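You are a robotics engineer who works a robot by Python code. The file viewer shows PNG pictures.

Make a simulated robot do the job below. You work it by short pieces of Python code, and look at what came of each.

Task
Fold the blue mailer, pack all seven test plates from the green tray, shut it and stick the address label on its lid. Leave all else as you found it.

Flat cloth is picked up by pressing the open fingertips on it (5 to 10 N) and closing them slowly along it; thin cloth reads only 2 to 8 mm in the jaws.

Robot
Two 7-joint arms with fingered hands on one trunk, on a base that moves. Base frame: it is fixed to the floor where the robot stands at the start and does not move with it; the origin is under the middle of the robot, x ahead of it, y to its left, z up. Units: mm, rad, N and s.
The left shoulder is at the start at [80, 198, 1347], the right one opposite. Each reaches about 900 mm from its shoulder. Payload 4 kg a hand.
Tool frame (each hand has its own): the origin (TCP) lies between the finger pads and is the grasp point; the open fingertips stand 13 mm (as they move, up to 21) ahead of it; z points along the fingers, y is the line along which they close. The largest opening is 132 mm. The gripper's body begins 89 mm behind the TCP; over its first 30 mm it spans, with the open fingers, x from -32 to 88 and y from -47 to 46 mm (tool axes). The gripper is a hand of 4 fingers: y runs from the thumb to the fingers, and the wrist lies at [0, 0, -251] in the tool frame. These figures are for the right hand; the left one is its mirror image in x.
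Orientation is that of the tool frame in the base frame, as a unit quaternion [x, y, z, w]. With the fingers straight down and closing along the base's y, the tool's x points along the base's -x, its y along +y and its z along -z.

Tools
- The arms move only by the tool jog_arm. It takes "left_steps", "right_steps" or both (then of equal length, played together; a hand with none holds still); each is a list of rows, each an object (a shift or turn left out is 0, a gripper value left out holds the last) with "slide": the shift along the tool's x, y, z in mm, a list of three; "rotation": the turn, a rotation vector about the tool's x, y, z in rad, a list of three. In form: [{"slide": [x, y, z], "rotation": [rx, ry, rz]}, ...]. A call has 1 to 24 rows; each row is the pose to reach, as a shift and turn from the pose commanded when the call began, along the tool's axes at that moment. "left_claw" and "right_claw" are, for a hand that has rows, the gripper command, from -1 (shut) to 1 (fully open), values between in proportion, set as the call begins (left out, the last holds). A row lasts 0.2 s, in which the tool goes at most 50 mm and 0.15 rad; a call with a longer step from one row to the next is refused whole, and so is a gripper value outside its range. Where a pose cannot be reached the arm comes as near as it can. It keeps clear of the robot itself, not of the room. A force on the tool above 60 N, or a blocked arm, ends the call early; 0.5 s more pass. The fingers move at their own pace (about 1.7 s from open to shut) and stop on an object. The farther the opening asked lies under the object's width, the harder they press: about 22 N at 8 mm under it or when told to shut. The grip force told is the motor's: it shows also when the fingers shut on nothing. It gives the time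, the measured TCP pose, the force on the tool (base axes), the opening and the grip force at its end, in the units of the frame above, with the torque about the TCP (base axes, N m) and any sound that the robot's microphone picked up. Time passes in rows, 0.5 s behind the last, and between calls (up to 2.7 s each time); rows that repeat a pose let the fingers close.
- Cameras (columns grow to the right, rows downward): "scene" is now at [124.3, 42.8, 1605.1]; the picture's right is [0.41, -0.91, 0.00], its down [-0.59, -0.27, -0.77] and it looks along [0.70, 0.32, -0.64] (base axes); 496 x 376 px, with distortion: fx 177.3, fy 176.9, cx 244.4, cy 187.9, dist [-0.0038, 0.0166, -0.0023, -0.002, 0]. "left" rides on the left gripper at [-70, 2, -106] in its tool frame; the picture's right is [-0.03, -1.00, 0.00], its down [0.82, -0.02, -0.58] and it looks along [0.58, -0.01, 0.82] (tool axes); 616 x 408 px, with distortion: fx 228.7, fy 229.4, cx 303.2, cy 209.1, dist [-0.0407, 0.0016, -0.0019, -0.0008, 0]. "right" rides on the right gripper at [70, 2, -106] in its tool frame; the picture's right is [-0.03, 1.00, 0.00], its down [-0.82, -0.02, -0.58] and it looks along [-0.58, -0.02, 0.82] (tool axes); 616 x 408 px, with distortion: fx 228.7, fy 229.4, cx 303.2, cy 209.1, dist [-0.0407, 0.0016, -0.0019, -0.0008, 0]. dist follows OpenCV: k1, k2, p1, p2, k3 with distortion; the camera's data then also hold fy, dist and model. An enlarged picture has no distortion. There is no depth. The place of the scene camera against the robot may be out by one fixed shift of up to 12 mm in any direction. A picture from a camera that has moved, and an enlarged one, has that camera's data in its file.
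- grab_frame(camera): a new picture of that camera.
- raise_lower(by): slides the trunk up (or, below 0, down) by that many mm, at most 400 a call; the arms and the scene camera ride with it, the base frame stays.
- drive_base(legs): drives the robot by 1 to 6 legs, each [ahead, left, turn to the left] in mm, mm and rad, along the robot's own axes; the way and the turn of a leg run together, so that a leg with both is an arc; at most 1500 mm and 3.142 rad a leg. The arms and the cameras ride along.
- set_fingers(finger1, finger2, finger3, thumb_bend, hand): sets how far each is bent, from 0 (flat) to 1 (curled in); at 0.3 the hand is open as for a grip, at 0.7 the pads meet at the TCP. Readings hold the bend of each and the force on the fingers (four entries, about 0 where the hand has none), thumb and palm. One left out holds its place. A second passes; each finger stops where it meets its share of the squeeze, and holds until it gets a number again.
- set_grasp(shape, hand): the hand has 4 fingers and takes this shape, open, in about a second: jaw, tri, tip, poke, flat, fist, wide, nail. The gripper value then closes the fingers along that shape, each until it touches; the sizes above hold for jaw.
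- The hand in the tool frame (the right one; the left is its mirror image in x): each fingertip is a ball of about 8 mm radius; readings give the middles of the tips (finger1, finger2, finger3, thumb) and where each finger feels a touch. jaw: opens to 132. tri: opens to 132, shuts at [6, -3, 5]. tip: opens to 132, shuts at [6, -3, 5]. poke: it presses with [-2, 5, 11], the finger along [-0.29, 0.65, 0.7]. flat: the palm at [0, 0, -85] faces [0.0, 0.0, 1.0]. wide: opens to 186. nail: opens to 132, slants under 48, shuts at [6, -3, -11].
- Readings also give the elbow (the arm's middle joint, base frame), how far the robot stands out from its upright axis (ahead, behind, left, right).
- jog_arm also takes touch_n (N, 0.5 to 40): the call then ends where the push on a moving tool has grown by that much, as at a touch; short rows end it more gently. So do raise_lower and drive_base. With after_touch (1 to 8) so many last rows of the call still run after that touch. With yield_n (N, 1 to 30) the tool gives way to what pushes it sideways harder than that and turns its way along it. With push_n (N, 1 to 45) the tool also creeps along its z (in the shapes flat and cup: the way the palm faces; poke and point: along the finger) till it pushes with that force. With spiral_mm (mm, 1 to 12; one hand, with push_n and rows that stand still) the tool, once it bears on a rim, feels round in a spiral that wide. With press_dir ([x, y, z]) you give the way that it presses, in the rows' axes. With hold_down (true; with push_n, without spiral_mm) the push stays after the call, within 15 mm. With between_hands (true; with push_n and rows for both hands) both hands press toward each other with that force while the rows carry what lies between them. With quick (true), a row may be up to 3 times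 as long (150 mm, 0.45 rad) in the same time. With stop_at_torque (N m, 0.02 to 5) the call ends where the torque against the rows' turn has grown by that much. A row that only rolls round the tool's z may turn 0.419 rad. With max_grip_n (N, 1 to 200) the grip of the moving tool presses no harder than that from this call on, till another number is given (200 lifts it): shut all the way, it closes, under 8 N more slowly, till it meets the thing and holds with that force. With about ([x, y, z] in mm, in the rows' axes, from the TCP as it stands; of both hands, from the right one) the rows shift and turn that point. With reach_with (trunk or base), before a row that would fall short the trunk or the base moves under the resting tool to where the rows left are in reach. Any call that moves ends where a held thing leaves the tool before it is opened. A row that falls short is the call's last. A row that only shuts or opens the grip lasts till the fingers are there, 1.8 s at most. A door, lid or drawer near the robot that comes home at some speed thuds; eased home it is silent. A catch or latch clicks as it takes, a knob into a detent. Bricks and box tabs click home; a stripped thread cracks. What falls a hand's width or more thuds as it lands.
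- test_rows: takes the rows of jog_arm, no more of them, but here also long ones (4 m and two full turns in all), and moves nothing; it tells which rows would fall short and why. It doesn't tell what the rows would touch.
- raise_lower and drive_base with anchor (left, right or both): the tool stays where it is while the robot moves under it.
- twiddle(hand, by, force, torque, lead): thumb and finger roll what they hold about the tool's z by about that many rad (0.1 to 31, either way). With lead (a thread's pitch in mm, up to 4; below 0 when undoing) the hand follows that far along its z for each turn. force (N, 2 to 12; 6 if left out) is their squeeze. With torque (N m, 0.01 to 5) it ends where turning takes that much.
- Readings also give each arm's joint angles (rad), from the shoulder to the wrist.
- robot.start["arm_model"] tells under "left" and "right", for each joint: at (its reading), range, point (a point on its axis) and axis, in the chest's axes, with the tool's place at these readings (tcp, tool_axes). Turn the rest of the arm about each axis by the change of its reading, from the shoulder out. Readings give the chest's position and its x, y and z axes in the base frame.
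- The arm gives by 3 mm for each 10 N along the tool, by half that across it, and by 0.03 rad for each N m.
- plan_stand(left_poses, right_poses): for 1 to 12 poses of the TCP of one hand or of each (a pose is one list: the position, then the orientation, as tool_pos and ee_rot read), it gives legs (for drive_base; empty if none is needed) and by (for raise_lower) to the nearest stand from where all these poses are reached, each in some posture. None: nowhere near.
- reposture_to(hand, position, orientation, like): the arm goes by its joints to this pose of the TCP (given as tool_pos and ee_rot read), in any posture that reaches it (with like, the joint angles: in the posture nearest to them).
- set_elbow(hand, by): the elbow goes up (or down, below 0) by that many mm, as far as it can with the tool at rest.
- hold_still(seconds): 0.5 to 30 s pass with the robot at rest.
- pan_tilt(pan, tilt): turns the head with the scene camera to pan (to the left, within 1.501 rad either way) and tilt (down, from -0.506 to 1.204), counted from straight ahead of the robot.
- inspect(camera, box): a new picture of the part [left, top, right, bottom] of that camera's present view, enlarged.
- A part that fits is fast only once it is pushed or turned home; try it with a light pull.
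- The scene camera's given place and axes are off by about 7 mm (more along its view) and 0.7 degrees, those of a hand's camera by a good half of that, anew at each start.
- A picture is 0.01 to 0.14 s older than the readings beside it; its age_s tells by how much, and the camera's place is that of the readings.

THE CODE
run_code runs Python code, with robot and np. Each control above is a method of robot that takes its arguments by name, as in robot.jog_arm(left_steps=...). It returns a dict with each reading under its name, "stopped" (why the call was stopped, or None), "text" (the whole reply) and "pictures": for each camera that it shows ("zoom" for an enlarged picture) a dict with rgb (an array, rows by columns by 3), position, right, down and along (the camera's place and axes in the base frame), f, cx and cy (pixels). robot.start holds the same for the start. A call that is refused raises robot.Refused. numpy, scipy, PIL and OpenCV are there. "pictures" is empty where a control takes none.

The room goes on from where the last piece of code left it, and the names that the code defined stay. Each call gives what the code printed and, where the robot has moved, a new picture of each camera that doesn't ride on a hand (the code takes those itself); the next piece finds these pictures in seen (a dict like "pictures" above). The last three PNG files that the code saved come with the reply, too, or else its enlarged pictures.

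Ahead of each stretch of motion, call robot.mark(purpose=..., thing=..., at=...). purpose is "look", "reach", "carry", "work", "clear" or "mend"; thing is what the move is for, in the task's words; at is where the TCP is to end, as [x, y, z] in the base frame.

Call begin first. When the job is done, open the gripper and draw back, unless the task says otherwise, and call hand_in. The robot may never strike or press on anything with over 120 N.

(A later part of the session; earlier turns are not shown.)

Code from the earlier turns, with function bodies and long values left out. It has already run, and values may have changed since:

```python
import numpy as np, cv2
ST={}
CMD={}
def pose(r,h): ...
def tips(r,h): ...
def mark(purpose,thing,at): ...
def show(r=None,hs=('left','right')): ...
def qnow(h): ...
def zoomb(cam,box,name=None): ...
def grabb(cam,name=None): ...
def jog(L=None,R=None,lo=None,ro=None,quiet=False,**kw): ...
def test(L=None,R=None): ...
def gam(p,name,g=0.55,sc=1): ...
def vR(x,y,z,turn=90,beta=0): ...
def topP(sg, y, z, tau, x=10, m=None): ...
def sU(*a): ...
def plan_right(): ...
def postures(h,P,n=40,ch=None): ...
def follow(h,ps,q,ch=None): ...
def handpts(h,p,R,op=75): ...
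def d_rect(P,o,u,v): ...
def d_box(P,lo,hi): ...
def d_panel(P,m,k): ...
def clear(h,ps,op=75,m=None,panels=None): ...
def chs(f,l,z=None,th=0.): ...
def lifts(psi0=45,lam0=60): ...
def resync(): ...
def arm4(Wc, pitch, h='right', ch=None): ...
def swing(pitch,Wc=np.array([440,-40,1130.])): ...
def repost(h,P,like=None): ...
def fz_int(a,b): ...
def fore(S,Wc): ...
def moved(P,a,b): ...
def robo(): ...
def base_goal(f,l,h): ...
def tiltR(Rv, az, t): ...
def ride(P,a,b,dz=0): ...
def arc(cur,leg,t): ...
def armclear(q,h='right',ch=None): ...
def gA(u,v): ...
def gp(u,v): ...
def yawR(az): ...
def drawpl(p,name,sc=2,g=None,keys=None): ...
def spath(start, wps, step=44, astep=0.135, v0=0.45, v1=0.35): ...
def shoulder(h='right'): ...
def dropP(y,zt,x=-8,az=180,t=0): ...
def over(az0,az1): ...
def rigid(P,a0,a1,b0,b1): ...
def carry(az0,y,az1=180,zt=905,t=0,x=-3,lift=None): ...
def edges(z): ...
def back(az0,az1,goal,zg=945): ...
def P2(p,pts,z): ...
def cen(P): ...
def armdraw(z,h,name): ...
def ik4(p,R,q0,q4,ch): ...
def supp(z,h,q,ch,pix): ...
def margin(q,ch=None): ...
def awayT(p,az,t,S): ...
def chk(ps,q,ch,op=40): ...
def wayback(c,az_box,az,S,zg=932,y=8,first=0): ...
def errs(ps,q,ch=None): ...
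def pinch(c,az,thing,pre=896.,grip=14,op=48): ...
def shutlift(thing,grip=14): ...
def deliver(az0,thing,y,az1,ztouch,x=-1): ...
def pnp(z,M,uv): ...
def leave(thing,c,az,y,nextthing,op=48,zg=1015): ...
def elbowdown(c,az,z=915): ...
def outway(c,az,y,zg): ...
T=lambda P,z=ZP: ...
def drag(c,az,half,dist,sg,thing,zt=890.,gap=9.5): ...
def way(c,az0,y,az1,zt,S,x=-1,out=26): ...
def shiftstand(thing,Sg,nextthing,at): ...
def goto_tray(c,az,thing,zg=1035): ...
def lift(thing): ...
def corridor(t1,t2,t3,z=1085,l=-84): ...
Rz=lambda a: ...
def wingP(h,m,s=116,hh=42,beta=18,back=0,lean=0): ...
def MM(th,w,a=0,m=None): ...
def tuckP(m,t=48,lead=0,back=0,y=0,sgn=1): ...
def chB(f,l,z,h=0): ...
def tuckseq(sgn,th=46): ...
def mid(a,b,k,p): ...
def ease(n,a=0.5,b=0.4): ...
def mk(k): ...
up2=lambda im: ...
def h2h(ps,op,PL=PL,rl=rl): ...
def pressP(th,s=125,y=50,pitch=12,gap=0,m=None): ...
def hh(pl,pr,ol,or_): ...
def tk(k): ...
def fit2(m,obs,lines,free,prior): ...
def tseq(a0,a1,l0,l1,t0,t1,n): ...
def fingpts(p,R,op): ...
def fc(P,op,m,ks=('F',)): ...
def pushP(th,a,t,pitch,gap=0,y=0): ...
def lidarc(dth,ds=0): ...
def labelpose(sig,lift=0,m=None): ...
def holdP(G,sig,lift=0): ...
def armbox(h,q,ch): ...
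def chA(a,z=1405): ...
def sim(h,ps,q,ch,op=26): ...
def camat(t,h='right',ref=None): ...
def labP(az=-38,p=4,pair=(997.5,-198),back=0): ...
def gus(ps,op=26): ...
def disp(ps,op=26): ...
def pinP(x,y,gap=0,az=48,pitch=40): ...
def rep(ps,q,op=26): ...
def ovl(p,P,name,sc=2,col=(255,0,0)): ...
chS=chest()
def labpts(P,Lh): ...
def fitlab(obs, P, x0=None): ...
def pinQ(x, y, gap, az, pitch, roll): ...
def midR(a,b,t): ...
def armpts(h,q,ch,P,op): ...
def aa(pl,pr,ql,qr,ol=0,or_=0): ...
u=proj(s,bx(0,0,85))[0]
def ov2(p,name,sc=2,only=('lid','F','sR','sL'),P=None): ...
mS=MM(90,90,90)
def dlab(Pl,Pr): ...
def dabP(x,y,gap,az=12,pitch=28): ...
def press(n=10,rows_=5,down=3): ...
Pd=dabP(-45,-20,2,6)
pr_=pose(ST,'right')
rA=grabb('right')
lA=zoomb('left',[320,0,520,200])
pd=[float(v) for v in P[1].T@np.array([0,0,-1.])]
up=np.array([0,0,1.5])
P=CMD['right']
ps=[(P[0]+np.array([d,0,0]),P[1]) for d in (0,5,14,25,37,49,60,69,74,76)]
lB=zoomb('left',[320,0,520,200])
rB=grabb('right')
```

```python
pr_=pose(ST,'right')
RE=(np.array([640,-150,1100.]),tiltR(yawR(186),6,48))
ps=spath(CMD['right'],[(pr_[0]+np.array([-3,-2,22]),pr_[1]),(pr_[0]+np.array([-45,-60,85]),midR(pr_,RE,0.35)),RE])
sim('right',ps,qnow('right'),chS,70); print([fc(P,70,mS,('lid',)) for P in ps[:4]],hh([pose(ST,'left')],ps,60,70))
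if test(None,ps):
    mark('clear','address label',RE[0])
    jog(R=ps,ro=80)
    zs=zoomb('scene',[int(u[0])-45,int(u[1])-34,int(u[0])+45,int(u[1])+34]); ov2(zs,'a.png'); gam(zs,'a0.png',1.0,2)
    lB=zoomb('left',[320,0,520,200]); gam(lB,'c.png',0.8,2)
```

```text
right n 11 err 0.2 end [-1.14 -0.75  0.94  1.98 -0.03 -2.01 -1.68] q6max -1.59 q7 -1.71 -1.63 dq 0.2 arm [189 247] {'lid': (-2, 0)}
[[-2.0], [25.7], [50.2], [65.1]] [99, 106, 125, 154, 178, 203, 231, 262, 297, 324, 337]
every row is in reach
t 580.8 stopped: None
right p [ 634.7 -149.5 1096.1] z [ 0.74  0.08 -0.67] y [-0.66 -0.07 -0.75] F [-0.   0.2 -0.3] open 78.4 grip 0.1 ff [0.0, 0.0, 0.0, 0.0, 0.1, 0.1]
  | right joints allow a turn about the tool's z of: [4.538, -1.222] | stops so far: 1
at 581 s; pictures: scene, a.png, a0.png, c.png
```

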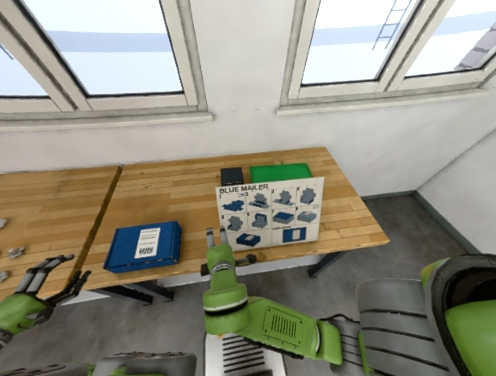

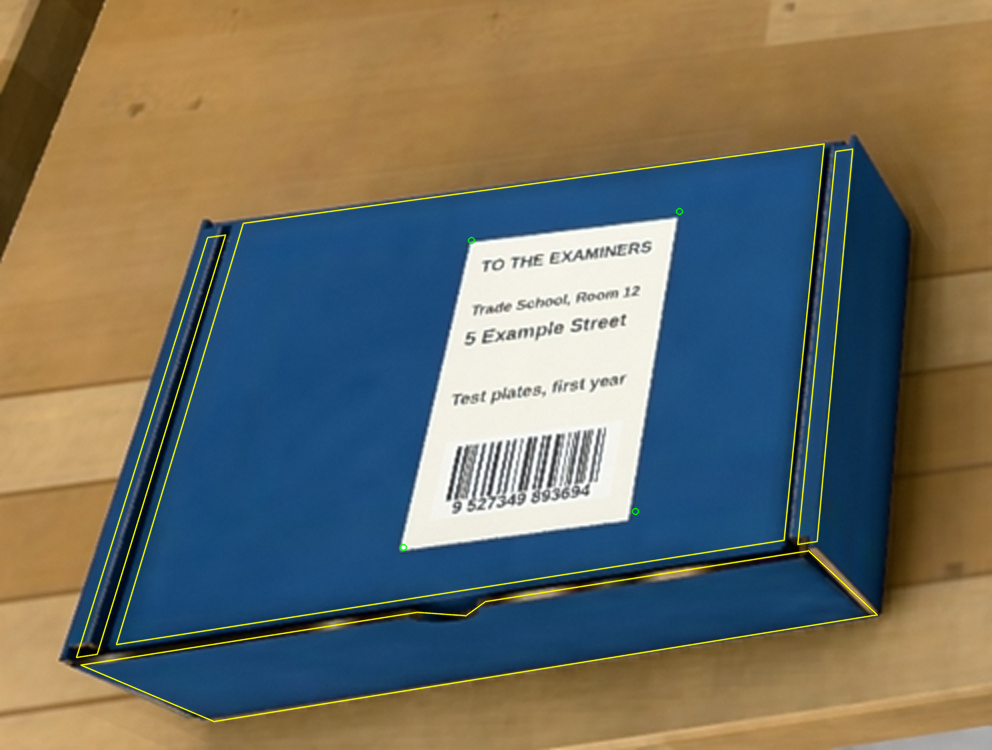

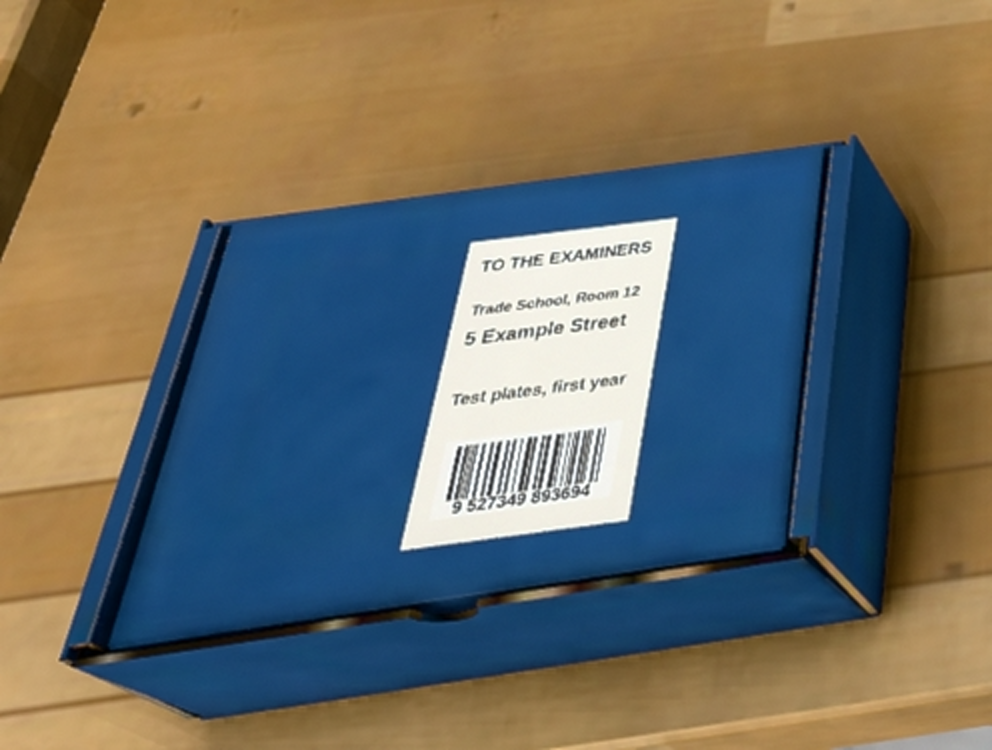

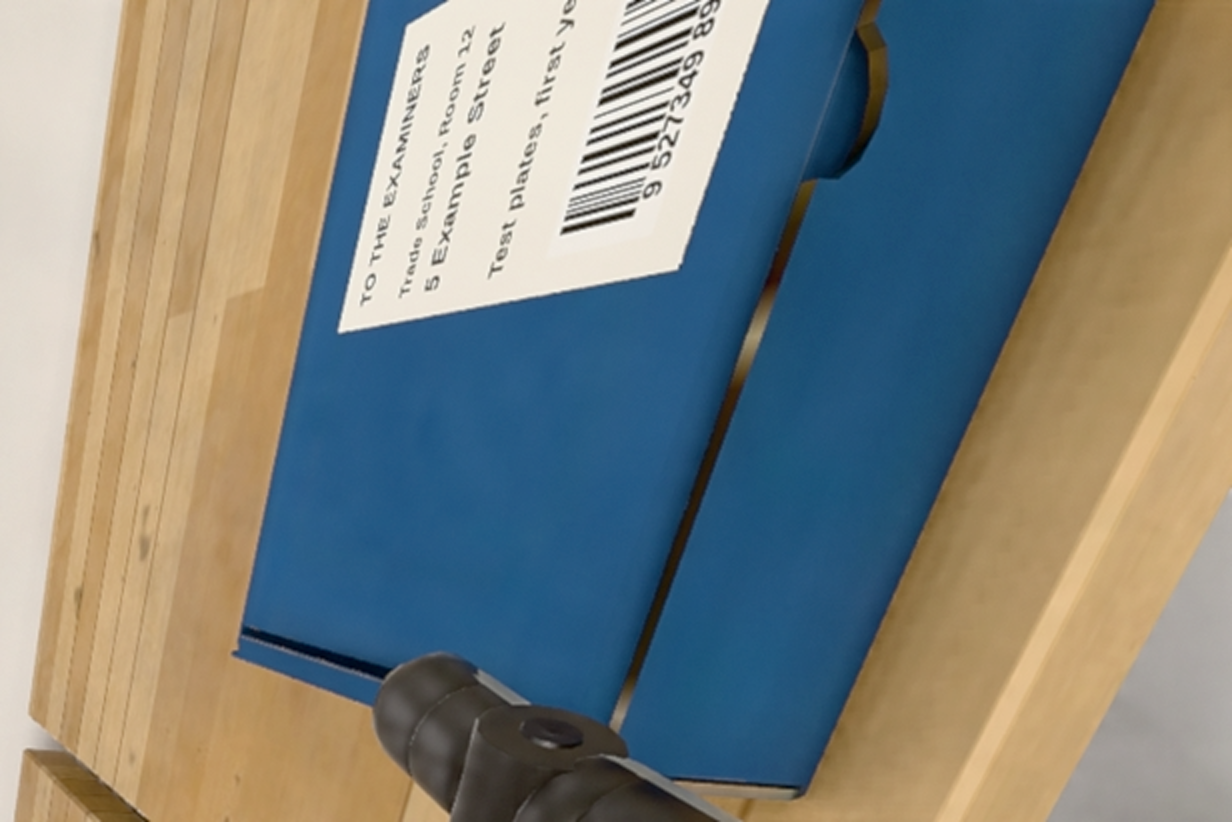

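```python
z=zoomb('scene',[205,150,345,260]); gam(z,'f1.png',1.0,2)
z=zoomb('scene',[0,200,260,376]); gam(z,'f2.png',1.0,2)
r=grabb('right'); gam(r,'f3.png',1.0,1.5)
show()
```

```text
t 580.8 stopped: None
left p [ 638.6  290.1 1077.1] z [ 0.9  -0.26 -0.34] y [0.38 0.15 0.91] F [ 0.4 -0.5 -0.7] open 58.8 grip 0.1 ff [0.0, 0.0, 0.0, 0.0, 0.0, 0.1]
right p [ 634.7 -149.5 1096.1] z [ 0.74  0.08 -0.67] y [-0.66 -0.07 -0.75] F [-0.   0.2 -0.3] open 78.4 grip 0.1 ff [0.0, 0.0, 0.0, 0.0, 0.1, 0.1]
  | right joints allow a turn about the tool's z of: [4.538, -1.222] | stops so far: 1
at 581 s; pictures: f1.png, f2.png, f3.png
```

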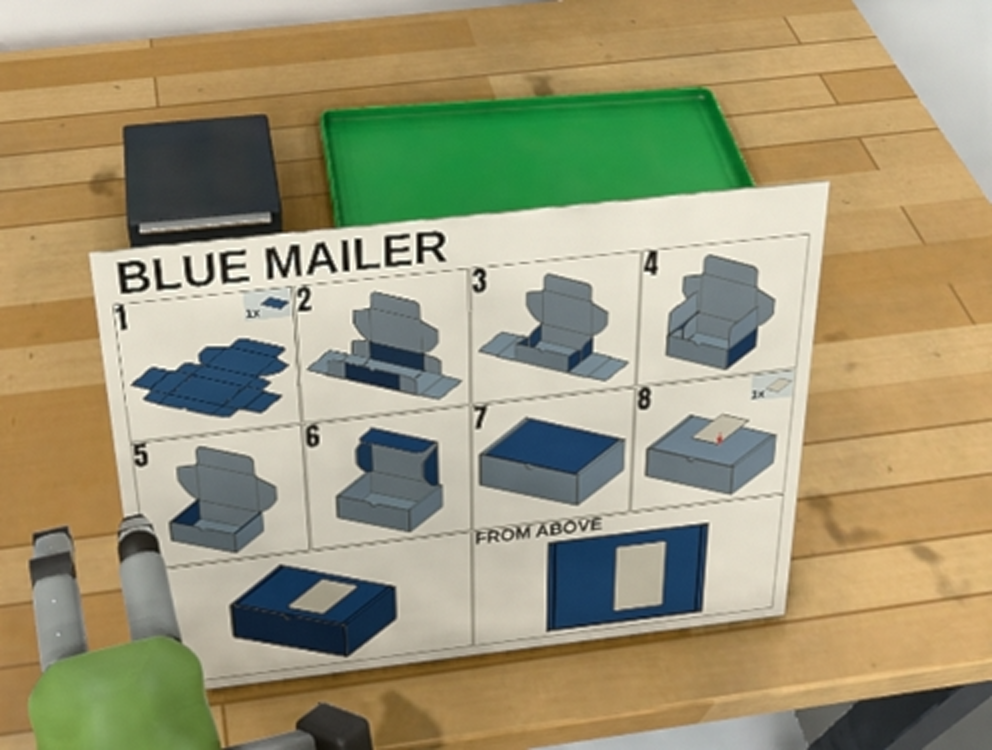

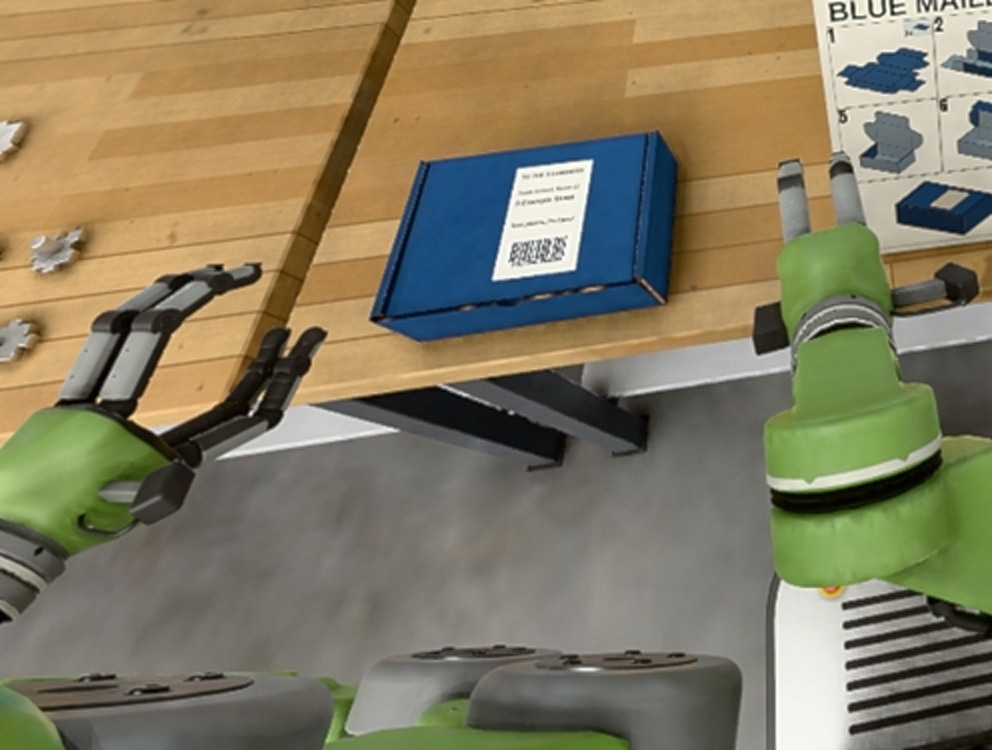

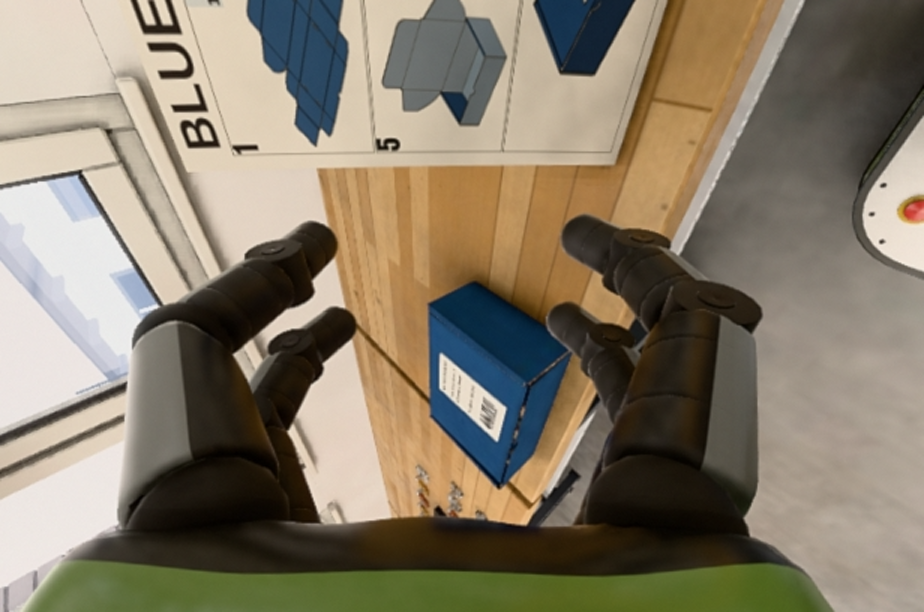

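Request:
hand_in()

```text
Handed in.
```

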